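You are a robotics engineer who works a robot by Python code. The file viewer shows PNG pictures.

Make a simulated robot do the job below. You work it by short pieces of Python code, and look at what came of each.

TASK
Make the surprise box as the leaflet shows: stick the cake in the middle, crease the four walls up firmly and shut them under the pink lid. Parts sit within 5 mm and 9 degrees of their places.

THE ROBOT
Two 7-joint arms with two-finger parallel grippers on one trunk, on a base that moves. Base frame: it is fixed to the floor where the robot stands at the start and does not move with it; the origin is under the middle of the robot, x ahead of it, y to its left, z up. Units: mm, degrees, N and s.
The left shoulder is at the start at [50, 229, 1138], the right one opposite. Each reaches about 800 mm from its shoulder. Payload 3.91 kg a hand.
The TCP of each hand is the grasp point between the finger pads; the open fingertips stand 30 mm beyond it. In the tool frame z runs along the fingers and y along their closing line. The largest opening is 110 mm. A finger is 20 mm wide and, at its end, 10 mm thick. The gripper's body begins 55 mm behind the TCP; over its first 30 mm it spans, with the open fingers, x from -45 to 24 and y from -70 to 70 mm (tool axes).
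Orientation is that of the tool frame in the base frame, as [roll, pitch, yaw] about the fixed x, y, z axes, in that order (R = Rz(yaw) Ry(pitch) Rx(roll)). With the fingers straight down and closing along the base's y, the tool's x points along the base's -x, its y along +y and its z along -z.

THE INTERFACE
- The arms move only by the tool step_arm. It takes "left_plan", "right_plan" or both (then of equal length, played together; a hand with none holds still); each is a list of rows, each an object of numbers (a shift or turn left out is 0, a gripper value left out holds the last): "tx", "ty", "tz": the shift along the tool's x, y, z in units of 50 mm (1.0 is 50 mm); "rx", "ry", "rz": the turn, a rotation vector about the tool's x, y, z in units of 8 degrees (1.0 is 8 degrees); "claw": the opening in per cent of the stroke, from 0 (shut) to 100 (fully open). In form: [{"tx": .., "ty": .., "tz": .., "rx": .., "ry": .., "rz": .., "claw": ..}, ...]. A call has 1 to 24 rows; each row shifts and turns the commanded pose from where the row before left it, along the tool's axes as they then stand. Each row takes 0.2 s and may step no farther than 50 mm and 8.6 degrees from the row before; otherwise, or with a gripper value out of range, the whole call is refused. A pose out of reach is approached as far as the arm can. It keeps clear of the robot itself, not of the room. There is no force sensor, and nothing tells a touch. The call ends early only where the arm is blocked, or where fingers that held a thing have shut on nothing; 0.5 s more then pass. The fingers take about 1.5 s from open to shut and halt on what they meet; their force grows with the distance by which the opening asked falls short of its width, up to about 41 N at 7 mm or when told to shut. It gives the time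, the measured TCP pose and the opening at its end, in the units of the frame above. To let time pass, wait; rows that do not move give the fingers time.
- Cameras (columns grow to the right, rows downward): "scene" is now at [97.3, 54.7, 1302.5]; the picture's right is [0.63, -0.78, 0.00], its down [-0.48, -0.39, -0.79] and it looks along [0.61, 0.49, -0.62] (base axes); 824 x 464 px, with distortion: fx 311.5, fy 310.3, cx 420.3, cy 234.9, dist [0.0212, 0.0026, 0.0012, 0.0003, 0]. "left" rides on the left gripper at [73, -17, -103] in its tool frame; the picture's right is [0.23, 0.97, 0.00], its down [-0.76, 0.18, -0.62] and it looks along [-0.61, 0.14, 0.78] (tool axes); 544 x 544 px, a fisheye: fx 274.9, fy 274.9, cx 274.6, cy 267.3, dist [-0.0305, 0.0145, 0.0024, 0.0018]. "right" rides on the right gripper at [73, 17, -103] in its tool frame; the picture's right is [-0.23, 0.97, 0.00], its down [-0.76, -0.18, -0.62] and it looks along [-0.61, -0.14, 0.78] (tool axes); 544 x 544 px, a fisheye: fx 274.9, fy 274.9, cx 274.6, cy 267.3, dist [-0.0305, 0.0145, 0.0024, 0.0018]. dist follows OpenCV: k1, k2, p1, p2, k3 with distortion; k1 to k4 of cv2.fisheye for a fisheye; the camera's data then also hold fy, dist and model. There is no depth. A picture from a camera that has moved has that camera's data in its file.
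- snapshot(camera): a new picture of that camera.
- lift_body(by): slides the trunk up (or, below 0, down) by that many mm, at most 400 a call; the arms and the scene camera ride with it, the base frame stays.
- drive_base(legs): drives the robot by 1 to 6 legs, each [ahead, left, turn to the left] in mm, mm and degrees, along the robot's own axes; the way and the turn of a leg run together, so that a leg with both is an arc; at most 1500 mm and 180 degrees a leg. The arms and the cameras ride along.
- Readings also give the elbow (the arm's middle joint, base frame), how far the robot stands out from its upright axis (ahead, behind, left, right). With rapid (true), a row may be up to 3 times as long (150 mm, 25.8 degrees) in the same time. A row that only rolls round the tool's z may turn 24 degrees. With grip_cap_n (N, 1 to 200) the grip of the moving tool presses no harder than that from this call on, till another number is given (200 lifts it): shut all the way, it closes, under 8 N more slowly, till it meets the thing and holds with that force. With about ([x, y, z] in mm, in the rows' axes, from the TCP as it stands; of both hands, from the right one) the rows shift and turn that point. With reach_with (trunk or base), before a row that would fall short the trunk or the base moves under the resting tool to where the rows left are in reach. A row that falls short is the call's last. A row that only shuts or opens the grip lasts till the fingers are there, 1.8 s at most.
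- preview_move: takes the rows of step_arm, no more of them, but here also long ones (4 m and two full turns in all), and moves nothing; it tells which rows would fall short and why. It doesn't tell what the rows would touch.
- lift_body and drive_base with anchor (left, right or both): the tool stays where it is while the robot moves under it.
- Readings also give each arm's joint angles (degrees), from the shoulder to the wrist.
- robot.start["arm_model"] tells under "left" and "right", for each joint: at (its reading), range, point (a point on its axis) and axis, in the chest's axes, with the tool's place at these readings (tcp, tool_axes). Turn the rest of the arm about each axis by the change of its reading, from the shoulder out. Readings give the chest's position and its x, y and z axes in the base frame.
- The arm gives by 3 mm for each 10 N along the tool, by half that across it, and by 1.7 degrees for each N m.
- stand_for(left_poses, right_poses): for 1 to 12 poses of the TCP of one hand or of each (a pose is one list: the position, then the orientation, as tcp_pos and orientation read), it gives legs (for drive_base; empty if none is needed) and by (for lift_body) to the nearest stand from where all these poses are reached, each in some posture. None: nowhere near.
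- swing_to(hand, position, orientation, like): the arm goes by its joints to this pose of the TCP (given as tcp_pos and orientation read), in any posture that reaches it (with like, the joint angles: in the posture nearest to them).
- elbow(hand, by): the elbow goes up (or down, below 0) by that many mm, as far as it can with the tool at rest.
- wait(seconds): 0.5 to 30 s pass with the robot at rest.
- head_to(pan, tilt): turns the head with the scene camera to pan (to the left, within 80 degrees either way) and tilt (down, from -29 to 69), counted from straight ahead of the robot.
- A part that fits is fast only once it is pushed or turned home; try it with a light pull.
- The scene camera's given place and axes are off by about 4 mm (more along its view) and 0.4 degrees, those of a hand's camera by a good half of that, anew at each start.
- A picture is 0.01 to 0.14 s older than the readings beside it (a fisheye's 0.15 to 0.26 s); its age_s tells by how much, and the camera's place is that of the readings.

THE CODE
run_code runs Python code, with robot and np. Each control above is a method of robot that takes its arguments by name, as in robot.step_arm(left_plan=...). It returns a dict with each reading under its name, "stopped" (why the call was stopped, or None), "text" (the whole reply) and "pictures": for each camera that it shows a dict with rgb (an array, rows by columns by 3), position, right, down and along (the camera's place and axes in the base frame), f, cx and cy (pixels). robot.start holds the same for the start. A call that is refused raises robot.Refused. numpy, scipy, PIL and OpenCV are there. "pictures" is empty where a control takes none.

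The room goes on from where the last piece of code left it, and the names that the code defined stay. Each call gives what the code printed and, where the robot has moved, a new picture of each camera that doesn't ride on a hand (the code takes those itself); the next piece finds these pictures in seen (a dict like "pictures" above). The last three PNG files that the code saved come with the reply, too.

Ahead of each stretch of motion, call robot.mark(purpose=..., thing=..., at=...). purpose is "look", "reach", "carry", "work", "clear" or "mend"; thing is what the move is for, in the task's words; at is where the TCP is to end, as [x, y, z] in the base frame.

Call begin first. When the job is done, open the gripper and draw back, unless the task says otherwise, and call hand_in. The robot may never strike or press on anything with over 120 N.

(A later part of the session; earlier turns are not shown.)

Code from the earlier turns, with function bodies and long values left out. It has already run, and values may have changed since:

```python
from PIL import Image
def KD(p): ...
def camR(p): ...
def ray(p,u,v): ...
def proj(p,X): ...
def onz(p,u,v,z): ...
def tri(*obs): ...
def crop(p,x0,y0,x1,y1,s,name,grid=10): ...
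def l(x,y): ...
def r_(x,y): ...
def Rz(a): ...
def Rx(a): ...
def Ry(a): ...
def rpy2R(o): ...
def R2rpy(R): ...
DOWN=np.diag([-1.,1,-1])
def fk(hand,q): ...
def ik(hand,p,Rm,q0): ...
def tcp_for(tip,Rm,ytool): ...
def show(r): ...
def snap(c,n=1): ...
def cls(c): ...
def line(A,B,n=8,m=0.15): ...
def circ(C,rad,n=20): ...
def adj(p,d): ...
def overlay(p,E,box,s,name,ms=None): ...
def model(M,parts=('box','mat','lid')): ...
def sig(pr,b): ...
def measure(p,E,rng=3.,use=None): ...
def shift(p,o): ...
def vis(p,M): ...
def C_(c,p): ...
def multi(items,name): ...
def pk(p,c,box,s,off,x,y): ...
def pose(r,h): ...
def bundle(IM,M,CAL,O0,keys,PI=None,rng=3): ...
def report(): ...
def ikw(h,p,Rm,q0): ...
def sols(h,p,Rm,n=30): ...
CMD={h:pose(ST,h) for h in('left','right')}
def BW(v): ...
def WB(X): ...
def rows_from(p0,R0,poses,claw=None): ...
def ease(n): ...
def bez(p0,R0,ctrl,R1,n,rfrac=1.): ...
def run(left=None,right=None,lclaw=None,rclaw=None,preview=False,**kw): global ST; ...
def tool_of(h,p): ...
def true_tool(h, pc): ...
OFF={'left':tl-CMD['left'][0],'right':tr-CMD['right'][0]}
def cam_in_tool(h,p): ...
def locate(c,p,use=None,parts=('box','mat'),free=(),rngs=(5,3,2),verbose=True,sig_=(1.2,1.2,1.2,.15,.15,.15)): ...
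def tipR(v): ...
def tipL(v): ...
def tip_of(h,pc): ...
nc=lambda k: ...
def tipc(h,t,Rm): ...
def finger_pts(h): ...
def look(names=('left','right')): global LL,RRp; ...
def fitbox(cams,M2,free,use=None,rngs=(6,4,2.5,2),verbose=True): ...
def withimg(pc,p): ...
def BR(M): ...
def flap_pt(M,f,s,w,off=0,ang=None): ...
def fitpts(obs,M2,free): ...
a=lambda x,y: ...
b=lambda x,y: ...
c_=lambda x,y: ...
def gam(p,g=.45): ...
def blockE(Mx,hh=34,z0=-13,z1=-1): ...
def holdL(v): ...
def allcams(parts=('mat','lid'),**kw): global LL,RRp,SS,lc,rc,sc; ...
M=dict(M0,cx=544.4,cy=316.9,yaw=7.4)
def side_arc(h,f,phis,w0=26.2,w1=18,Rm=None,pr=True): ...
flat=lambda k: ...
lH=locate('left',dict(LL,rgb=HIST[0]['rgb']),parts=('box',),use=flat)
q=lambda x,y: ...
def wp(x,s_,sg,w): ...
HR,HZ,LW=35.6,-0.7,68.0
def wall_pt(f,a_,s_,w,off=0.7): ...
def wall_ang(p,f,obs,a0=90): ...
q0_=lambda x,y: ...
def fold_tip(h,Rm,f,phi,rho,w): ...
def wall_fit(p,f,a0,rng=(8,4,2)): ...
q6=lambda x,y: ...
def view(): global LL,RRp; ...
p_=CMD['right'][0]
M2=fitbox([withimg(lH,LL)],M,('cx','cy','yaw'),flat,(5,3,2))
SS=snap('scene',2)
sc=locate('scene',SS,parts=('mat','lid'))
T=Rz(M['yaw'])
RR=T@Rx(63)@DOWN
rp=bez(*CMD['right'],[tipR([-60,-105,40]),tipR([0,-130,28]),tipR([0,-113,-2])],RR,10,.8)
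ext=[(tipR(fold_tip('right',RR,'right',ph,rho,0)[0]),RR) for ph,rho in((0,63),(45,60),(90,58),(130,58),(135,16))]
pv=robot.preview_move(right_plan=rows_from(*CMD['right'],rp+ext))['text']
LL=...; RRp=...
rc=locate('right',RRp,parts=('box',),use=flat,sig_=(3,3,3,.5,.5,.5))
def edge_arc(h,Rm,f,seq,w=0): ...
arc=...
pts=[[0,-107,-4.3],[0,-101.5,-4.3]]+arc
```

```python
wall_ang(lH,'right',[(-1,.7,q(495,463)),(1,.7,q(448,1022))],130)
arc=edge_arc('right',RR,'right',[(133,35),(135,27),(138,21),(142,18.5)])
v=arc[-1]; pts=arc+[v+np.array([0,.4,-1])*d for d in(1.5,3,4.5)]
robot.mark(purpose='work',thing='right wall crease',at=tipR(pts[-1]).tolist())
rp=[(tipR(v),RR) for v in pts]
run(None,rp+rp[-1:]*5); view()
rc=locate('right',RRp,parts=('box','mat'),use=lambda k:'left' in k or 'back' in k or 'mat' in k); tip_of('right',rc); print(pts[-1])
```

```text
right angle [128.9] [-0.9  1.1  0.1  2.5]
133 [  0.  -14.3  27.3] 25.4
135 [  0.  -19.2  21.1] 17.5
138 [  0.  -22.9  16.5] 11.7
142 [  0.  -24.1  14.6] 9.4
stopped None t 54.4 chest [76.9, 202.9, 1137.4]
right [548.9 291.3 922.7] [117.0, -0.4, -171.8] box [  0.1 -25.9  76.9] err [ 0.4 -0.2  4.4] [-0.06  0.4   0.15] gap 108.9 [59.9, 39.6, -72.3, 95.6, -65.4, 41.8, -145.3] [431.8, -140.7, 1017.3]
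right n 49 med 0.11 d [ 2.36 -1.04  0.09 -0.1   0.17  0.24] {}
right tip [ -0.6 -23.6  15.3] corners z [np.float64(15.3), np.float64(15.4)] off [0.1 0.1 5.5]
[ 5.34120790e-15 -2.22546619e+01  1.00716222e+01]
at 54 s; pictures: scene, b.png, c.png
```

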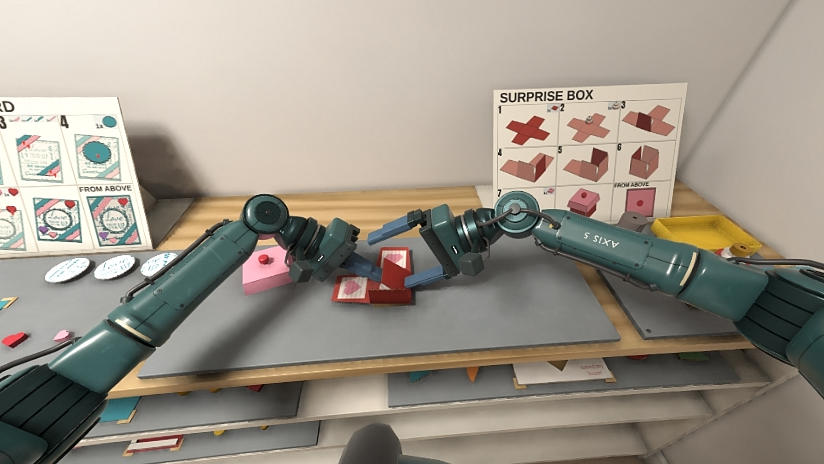

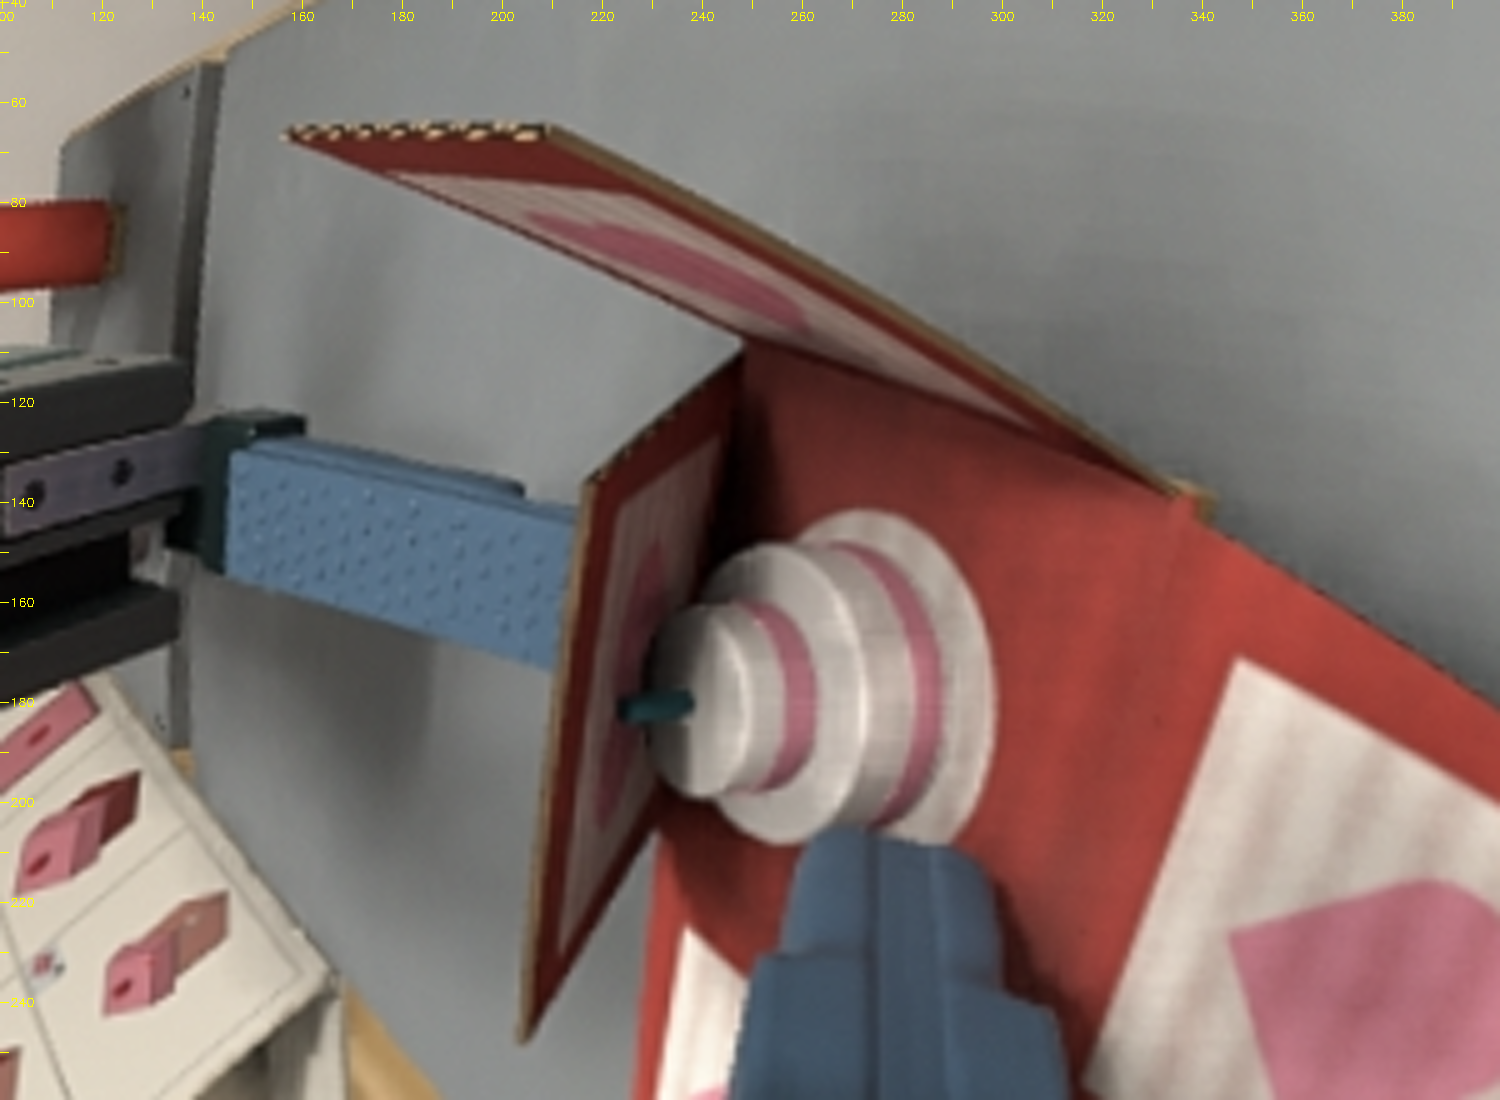

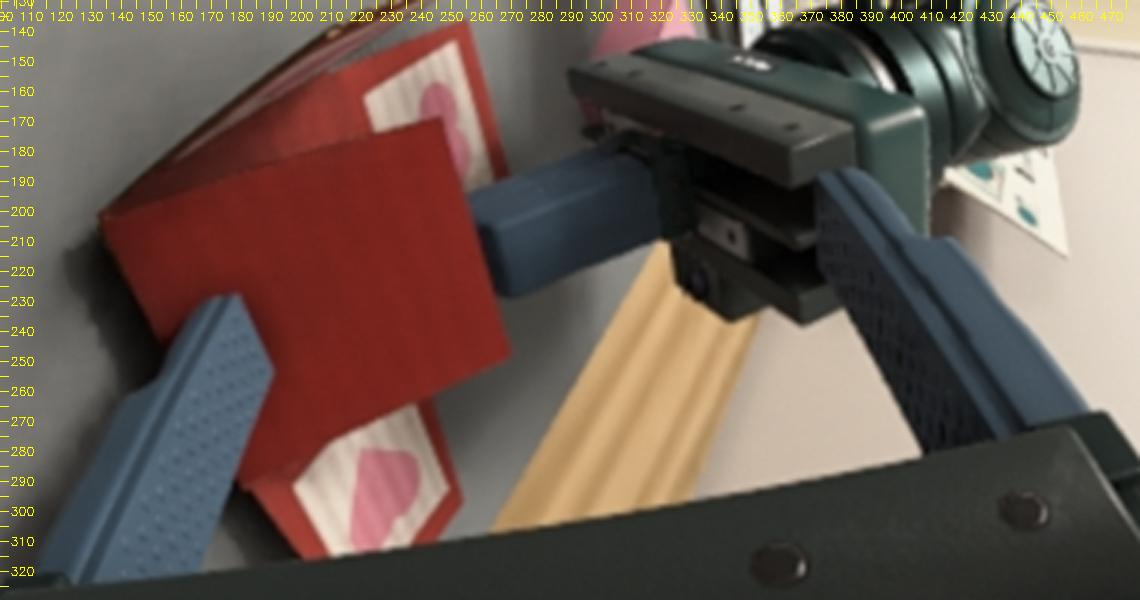

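```python
wall_ang(lH,'right',[(-1,.7,q(581,481)),(1,.7,q(519,1042))],130)
robot.wait(seconds=3)
p_=CMD['right'][0]; rp=[(tipR([0,-24.5,15.5]),RR)]+bez(tipR([0,-24.5,15.5]),RR,[tipR([0,-42,25]),tipR([0,-64,48])],RR,6)
robot.mark(purpose='clear',thing='right wall',at=rp[-1][0].tolist())
run(None,rp); LL=snap('left',2); RRp=snap('right',2); crop(LL,60,40,360,260,5,'b.png'); multi([(RRp,(60,100,480,330),3)],'c.png')
```

```text
right angle [135.5] [-0.5  0.3  0.   2.2]
stopped None t 59.3 chest [77.6, 202.6, 1138.2]
right [554.6 251.1 955.6] [116.9, -0.1, -171.8] box [ 1.000e-01 -6.650e+01  1.098e+02] err [ 0.3  0.9 -0.7] [0.08 0.11 0.14] gap 110.4 [62.3, 46.8, -70.3, 99.9, -60.8, 45.3, -145.9] [421.9, -174.7, 1038.4]
at 59 s; pictures: scene, b.png, c.png
```

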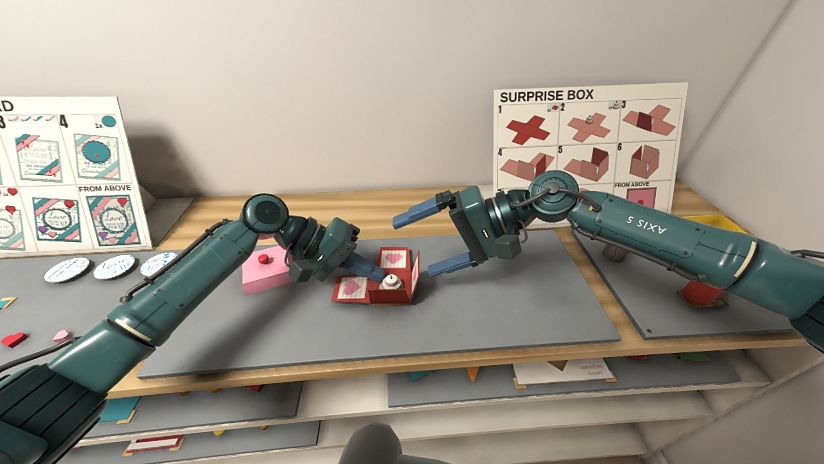

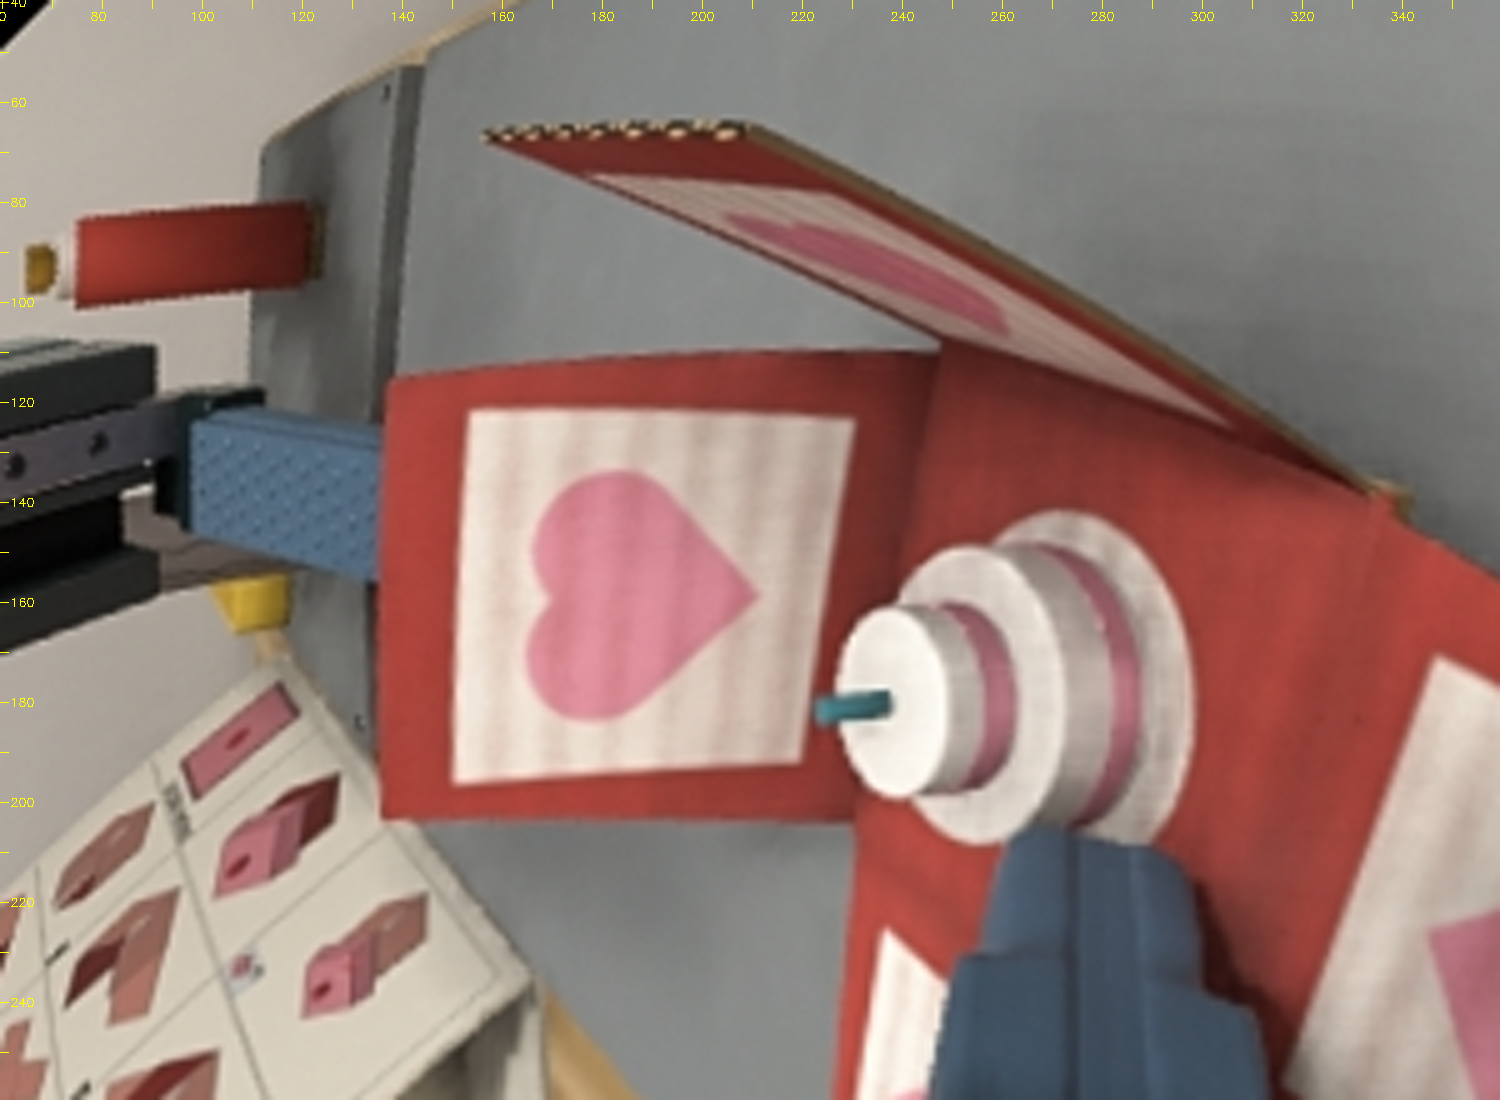

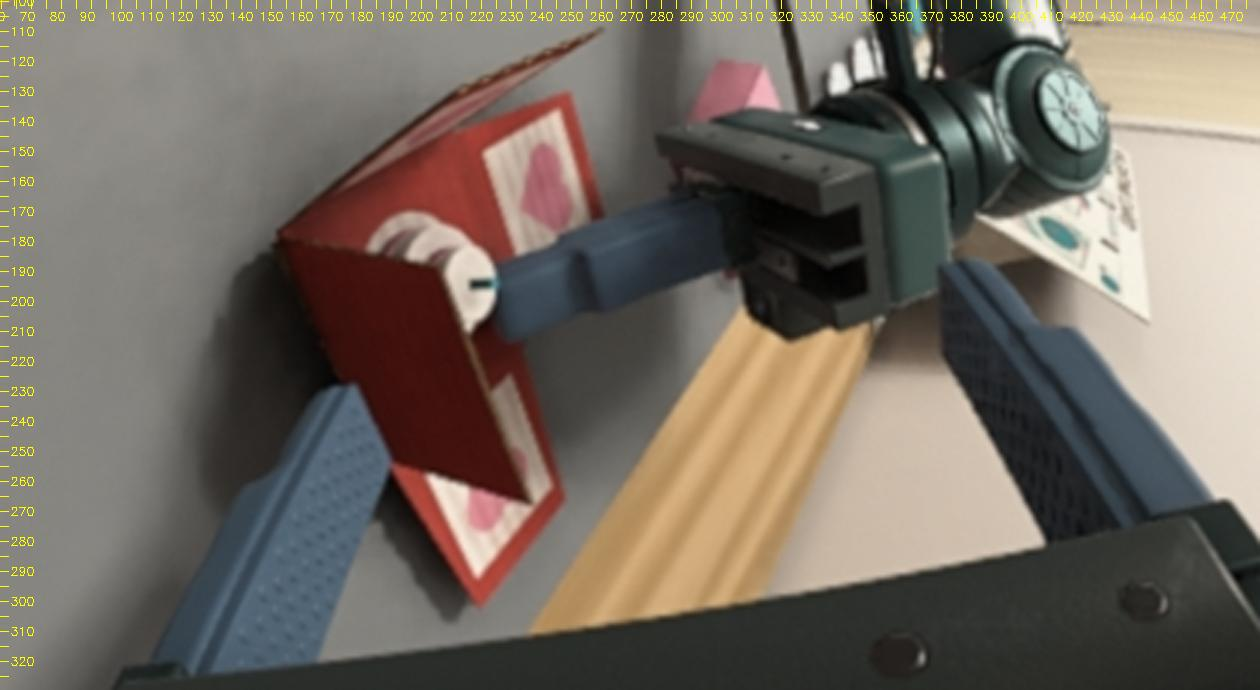

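```python
q60=lambda x,y:np.array([60+x/5-.5,40+y/5-.5])
wall_ang(lH,'right',[(-1,-.7,q60(388,379)),(1,-.7,q60(381,818))],80)
rc=locate('right',RRp,parts=('box','mat'),use=lambda k:'left' in k or 'back' in k or 'mat' in k); tip_of('right',rc)
qr=lambda x,y:np.array([60+x/3-.5,100+y/3-.5])
wall_ang(rc,'right',[(-1,.7,qr(442,266)),(1,.7,qr(532,505))],80)
SS=snap('scene',3); sc=locate('scene',SS,parts=('box','mat','lid'),use=lambda k:'left' in k or 'back' in k or 'mat' in k or k[0]=='l'); crop(SS,350,235,450,320,12,'a.png')
for a_ in(75,80,85): print(a_,[((proj(sc,wall_pt('right',a_,LW,sg*M['tw'],0))[0]-[350,235]+.5)*12).round() for sg in(-1,1)])
```

```text
right angle [75.8] [-1.3 -0.7 -0.1  0.2]
right n 72 med 0.17 d [-1.7  -2.17  2.79 -0.17  0.3   0.24] {}
right tip [ -0.6 -62.8  45.1] corners z [np.float64(45.1), np.float64(45.1)] off [-0.7  2.2 -2.7]
right angle [78.2] [-0.7 -0.9  0.9  0.7]
scene n 123 med 0.11 d [-0.58 -1.56  0.07 -0.1   0.06  0.  ] {}
75 [array([853., 488.]), array([850., 186.])]
80 [array([810., 482.]), array([810., 180.])]
85 [array([766., 479.]), array([769., 176.])]
at 59 s; pictures: a.png
```

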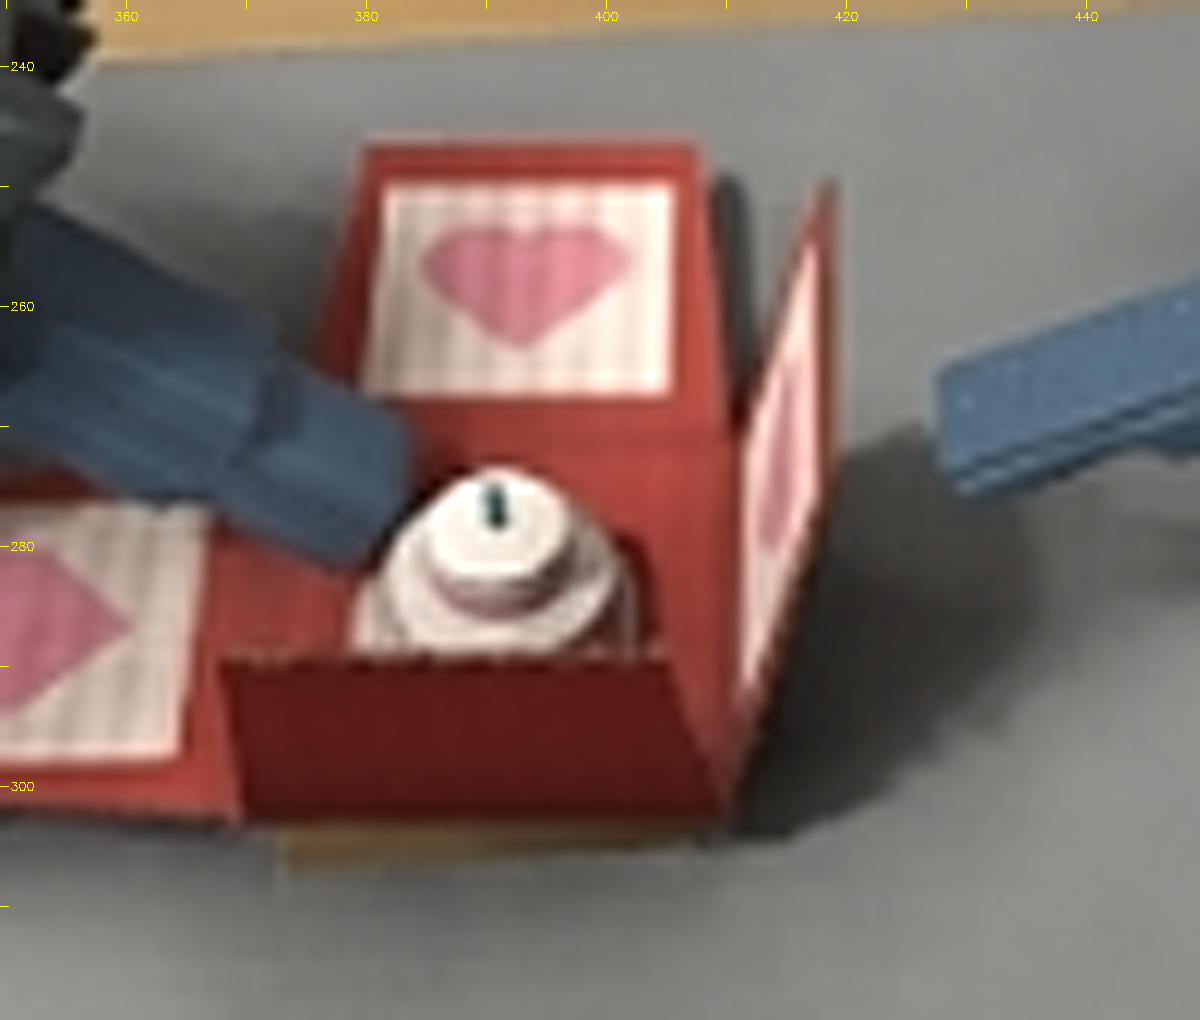

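```python
arc=edge_arc('right',RR,'right',[(72,54),(88,52),(105,50),(120,46),(131,43),(136,42),(137.5,42)])
robot.mark(purpose='work',thing='right wall crease',at=tipR(arc[-1]).tolist())
run(None,[(tipR(v),RR) for v in arc]); La=snap('left',1); crop(La,100,40,400,260,5,'a.png')
robot.wait(seconds=12)
arc=edge_arc('right',RR,'right',[(132,43),(118,46),(100,50),(82,53),(70,55),(66,56)])
robot.mark(purpose='clear',thing='right wall',at=tipR(arc[-1]).tolist())
run(None,[(tipR(v),RR) for v in arc])
LL=snap('left',2); RRp=snap('right',2); SS=snap('scene',3); crop(LL,60,40,360,260,5,'b.png'); crop(SS,350,235,450,320,12,'c.png')
```

```text
72 [  0.  -53.   50.4] 54.0
88 [  0.  -38.1  51.2] 52.0
105 [  0.  -23.3  47.8] 50.0
120 [  0.  -13.7  39.7] 36.0
131 [ 0.  -9.7 33.8] 33.3
136 [ 0.  -8.1 31.3] 32.5
137.5 [ 0.  -7.5 30.8] 32.6
stopped None t 60.8 chest [77.6, 202.6, 1138.2]
right [546.6 305.2 939.2] [116.9, -0.1, -171.8] box [ -0.3 -11.8  93.4] err [ 0.2 -1.   0.2] [0.08 0.11 0.14] gap 110.4 [63.0, 38.2, -73.7, 96.5, -66.9, 40.9, -141.1] [438.9, -130.9, 1029.4]
132 [ 0.  -9.3 33.5] 33.3
118 [  0.  -14.8  40.3] 36.0
100 [  0.  -27.6  48.7] 50.0
82 [  0.  -43.7  51.7] 53.0
70 [  0.  -55.1  50.7] 55.0
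66 [  0.  -59.   50.2] 56.0
stopped None t 74.4 chest [77.5, 202.5, 1138.2]
right [554.6 256.4 959.7] [116.9, -0.1, -171.8] box [  0.8 -61.2 113.9] err [1.  1.3 1.3] [0.08 0.11 0.14] gap 110.4 [62.1, 45.8, -69.3, 99.6, -62.0, 45.9, -144.7] [425.9, -169.5, 1038.3]
at 74 s; pictures: scene, a.png, b.png, c.png
```

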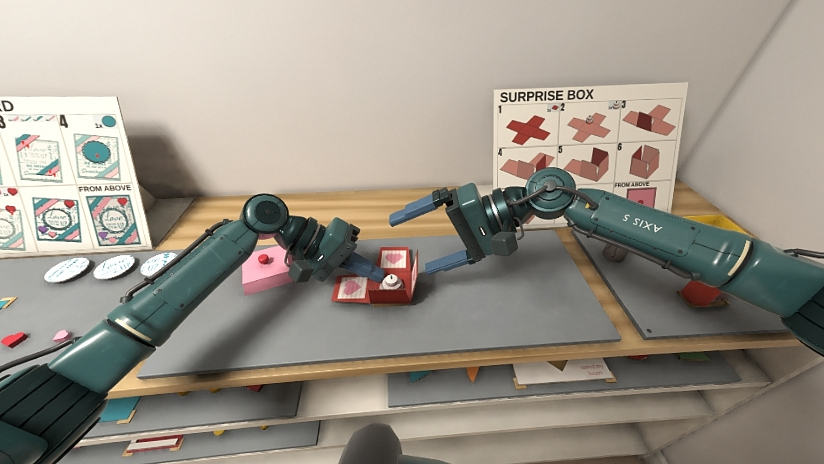

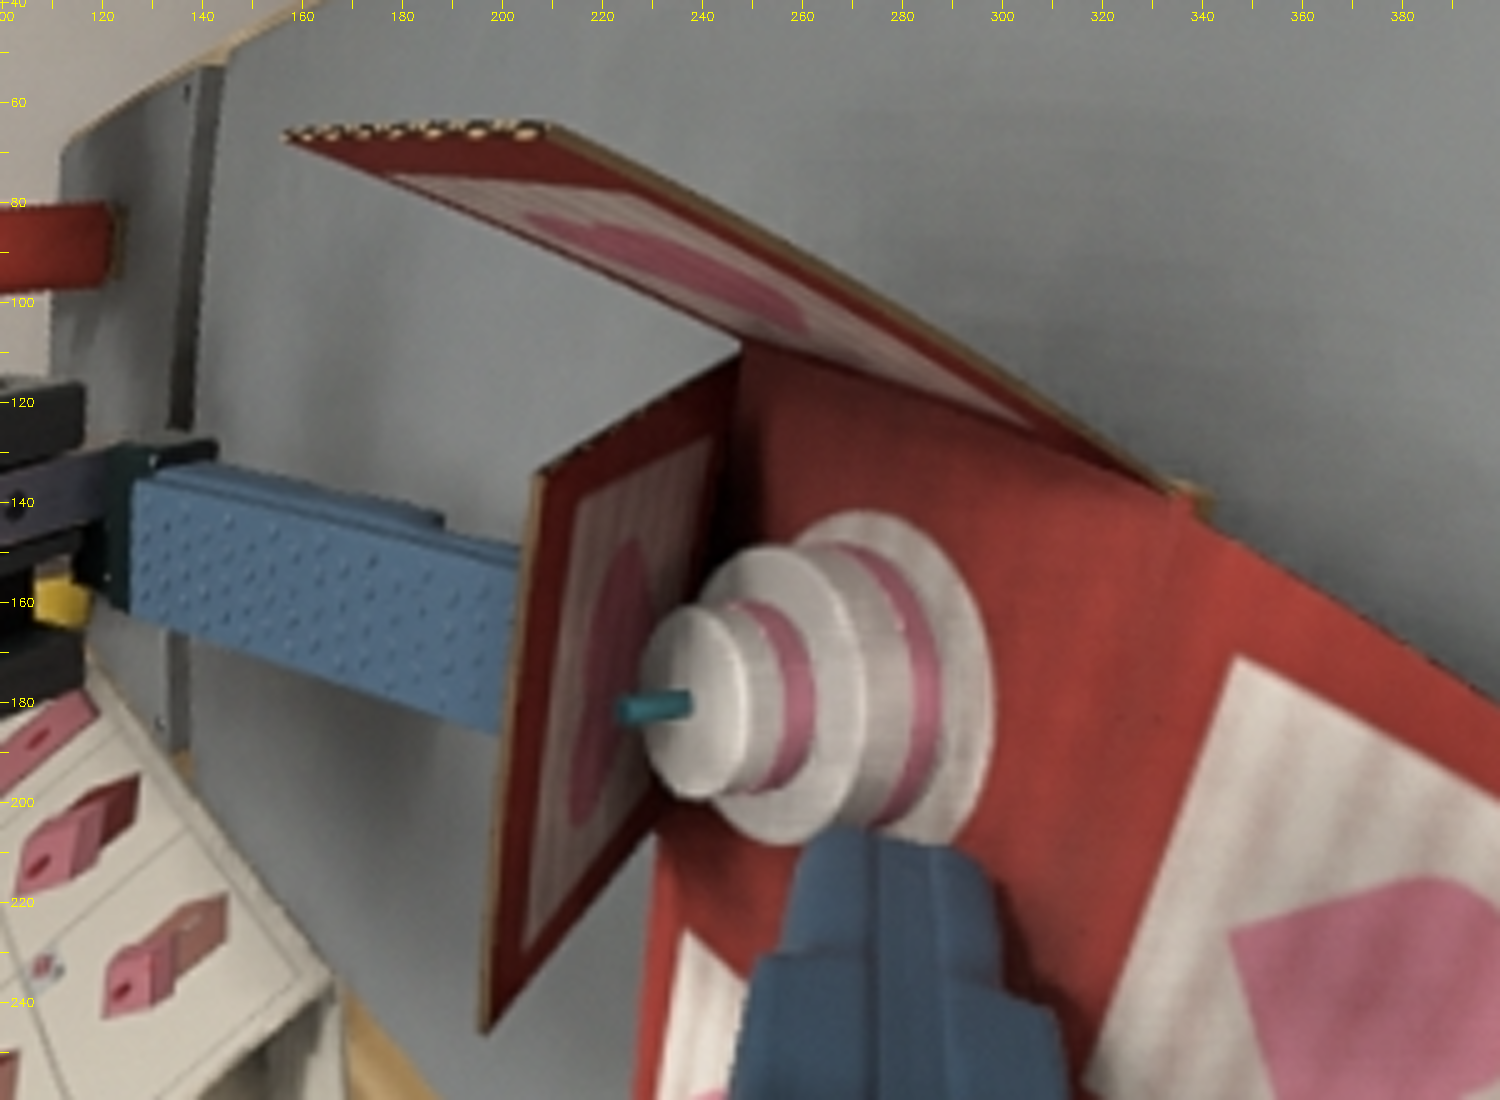

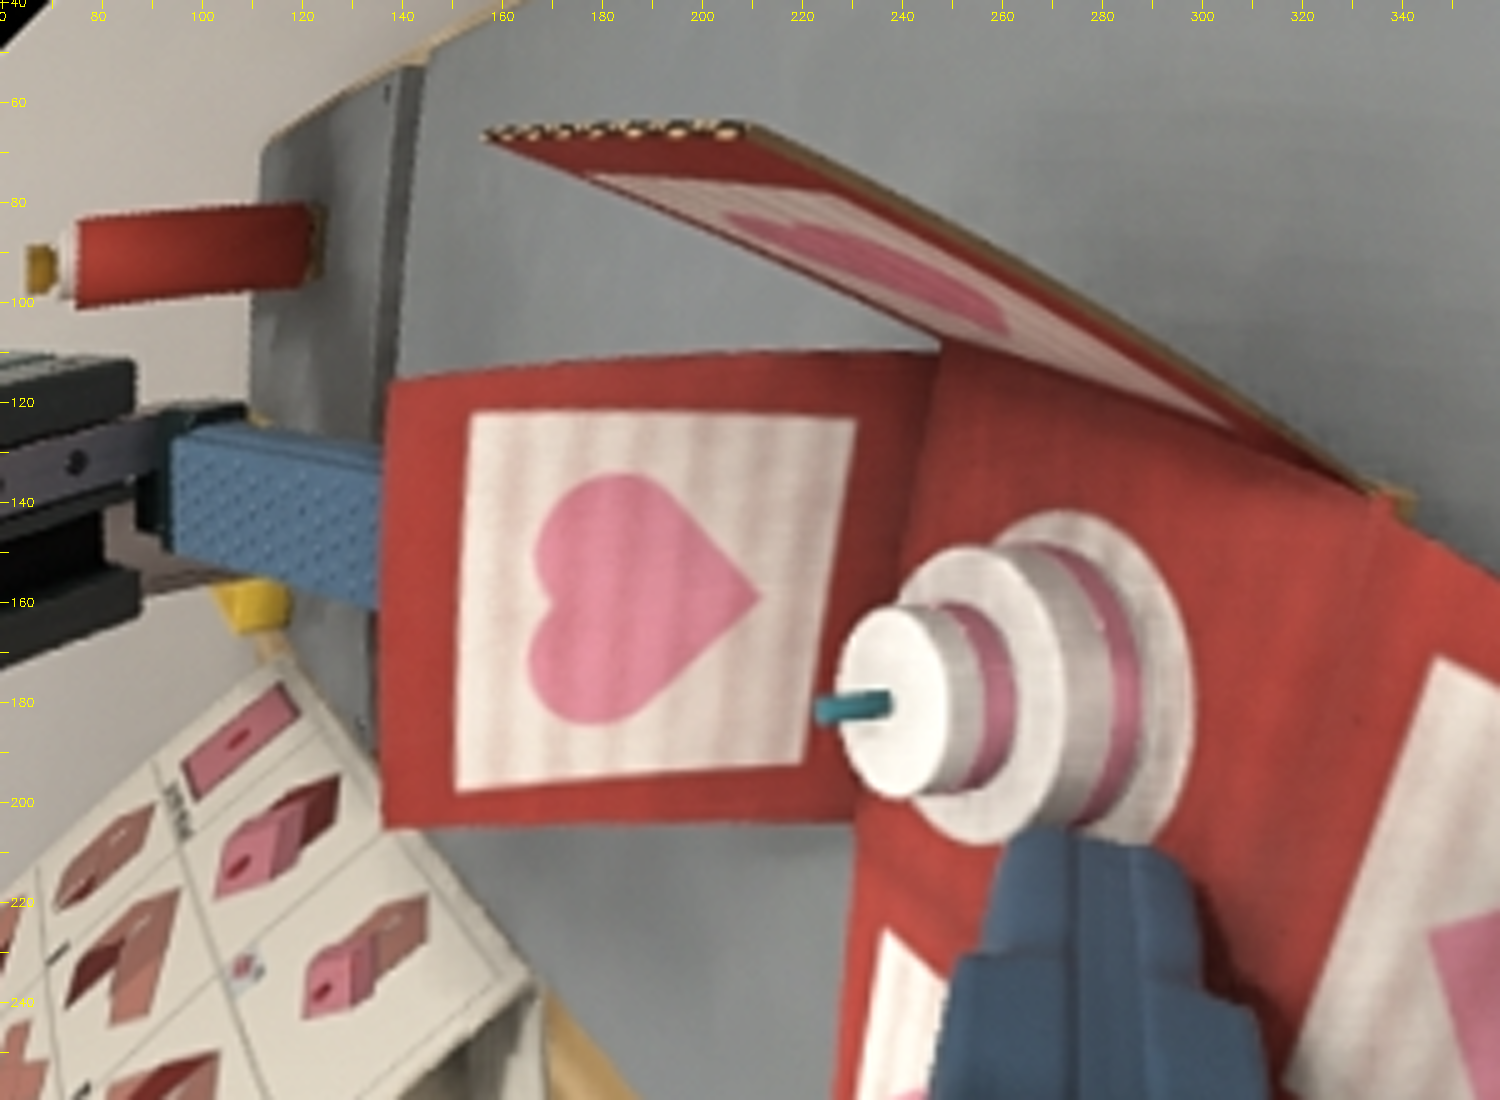

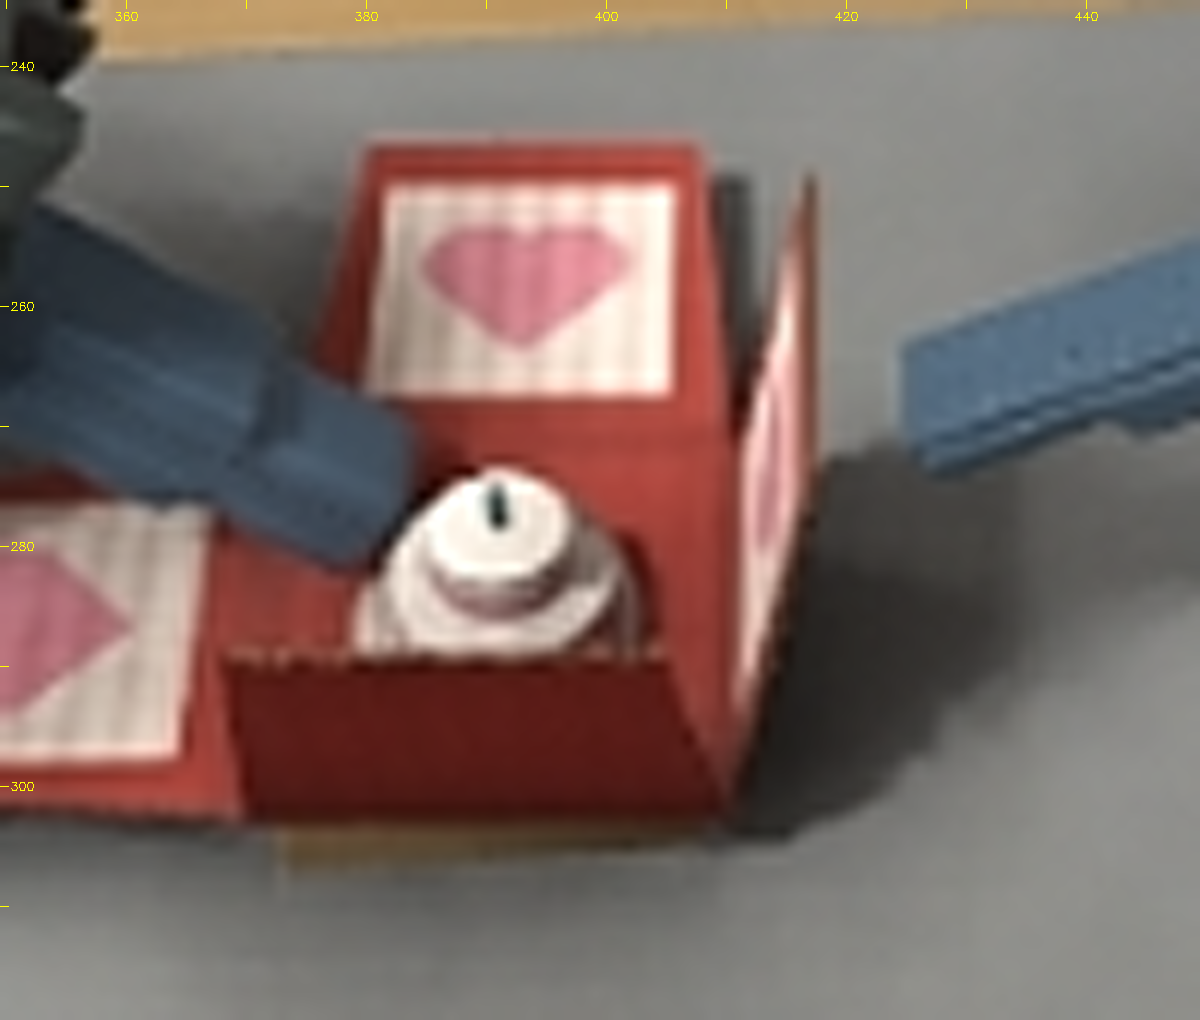

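```python
def tipat(h,Rm,f,ph,rho,w): return fold_tip(h,Rm,f,ph,rho,w)[0]
A=lambda ph,rho,w:tipat('right',RR,'right',ph,rho,w)
dn=np.array([0,.4,-1])
pts=[A(76,53,-3),A(92,48,-9),A(110,42,-16),A(126,33,-20),A(135,23,-21),A(142,17.5,-21)]
v=pts[-1]; pts+=[v+dn*d for d in(2.2,4.5,4.5,4.5,1)]
pts+=[A(133,25,-16),A(132,30,0),A(134,24,17),A(142,17.5,21)]
v=pts[-1]; pts+=[v+dn*d for d in(2.2,4.5,4.5)]
print(np.round(pts,1))
robot.mark(purpose='work',thing='right wall crease',at=tipR(pts[-1]).tolist())
run(None,[(tipR(v),RR) for v in pts]); La=snap('left',1); crop(La,100,40,400,260,5,'a.png')
pts=[v+dn*.5,A(128,22,20),A(108,30,15),A(88,40,8),A(72,50,2),A(66,55,0)]
robot.mark(purpose='clear',thing='right wall',at=tipR(pts[-1]).tolist())
run(None,[(tipR(v),RR) for v in pts])
LL=snap('left',2); RRp=snap('right',2); SS=snap('scene',3); crop(LL,60,40,360,260,5,'b.png'); crop(SS,350,235,450,320,12,'c.png')
```

```text
[[ -3.  -49.1  50.6]
 [ -9.  -34.6  47.3]
 [-16.  -21.9  39. ]
 [-20.  -18.   27.3]
 [-21.  -22.   18.2]
 [-21.  -24.8  14. ]
 [-21.  -24.   11.8]
 [-21.  -23.    9.5]
 [-21.  -23.    9.5]
 [-21.  -23.    9.5]
 [-21.  -24.4  13. ]
 [-16.  -21.1  19.9]
 [  0.  -18.   23.8]
 [ 17.  -21.5  19.1]
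 [ 21.  -24.8  14. ]
 [ 21.  -24.   11.8]
 [ 21.  -23.    9.5]
 [ 21.  -23.    9.5]]
stopped None t 78.2 chest [77.6, 202.9, 1138.0]
right [569.9 292.9 922.1] [117.0, -0.1, -171.9] box [ 21.1 -27.2  76.3] err [ 0.5 -0.8  4.4] [-0.01  0.1   0.05] gap 109.2 [60.3, 37.5, -71.2, 90.3, -63.5, 44.4, -148.7] [436.2, -129.0, 1016.3]
stopped None t 79.8 chest [78.0, 203.2, 1137.5]
right [553.  254.9 957.9] [117.0, -0.1, -171.9] box [ -1.  -62.5 112.1] err [-0.6 -0.6  0.4] [-0.01  0.1   0.05] gap 109.8 [62.7, 46.2, -70.6, 100.0, -61.4, 44.9, -145.0] [425.2, -169.7, 1039.6]
at 80 s; pictures: scene, a.png, b.png, c.png
```

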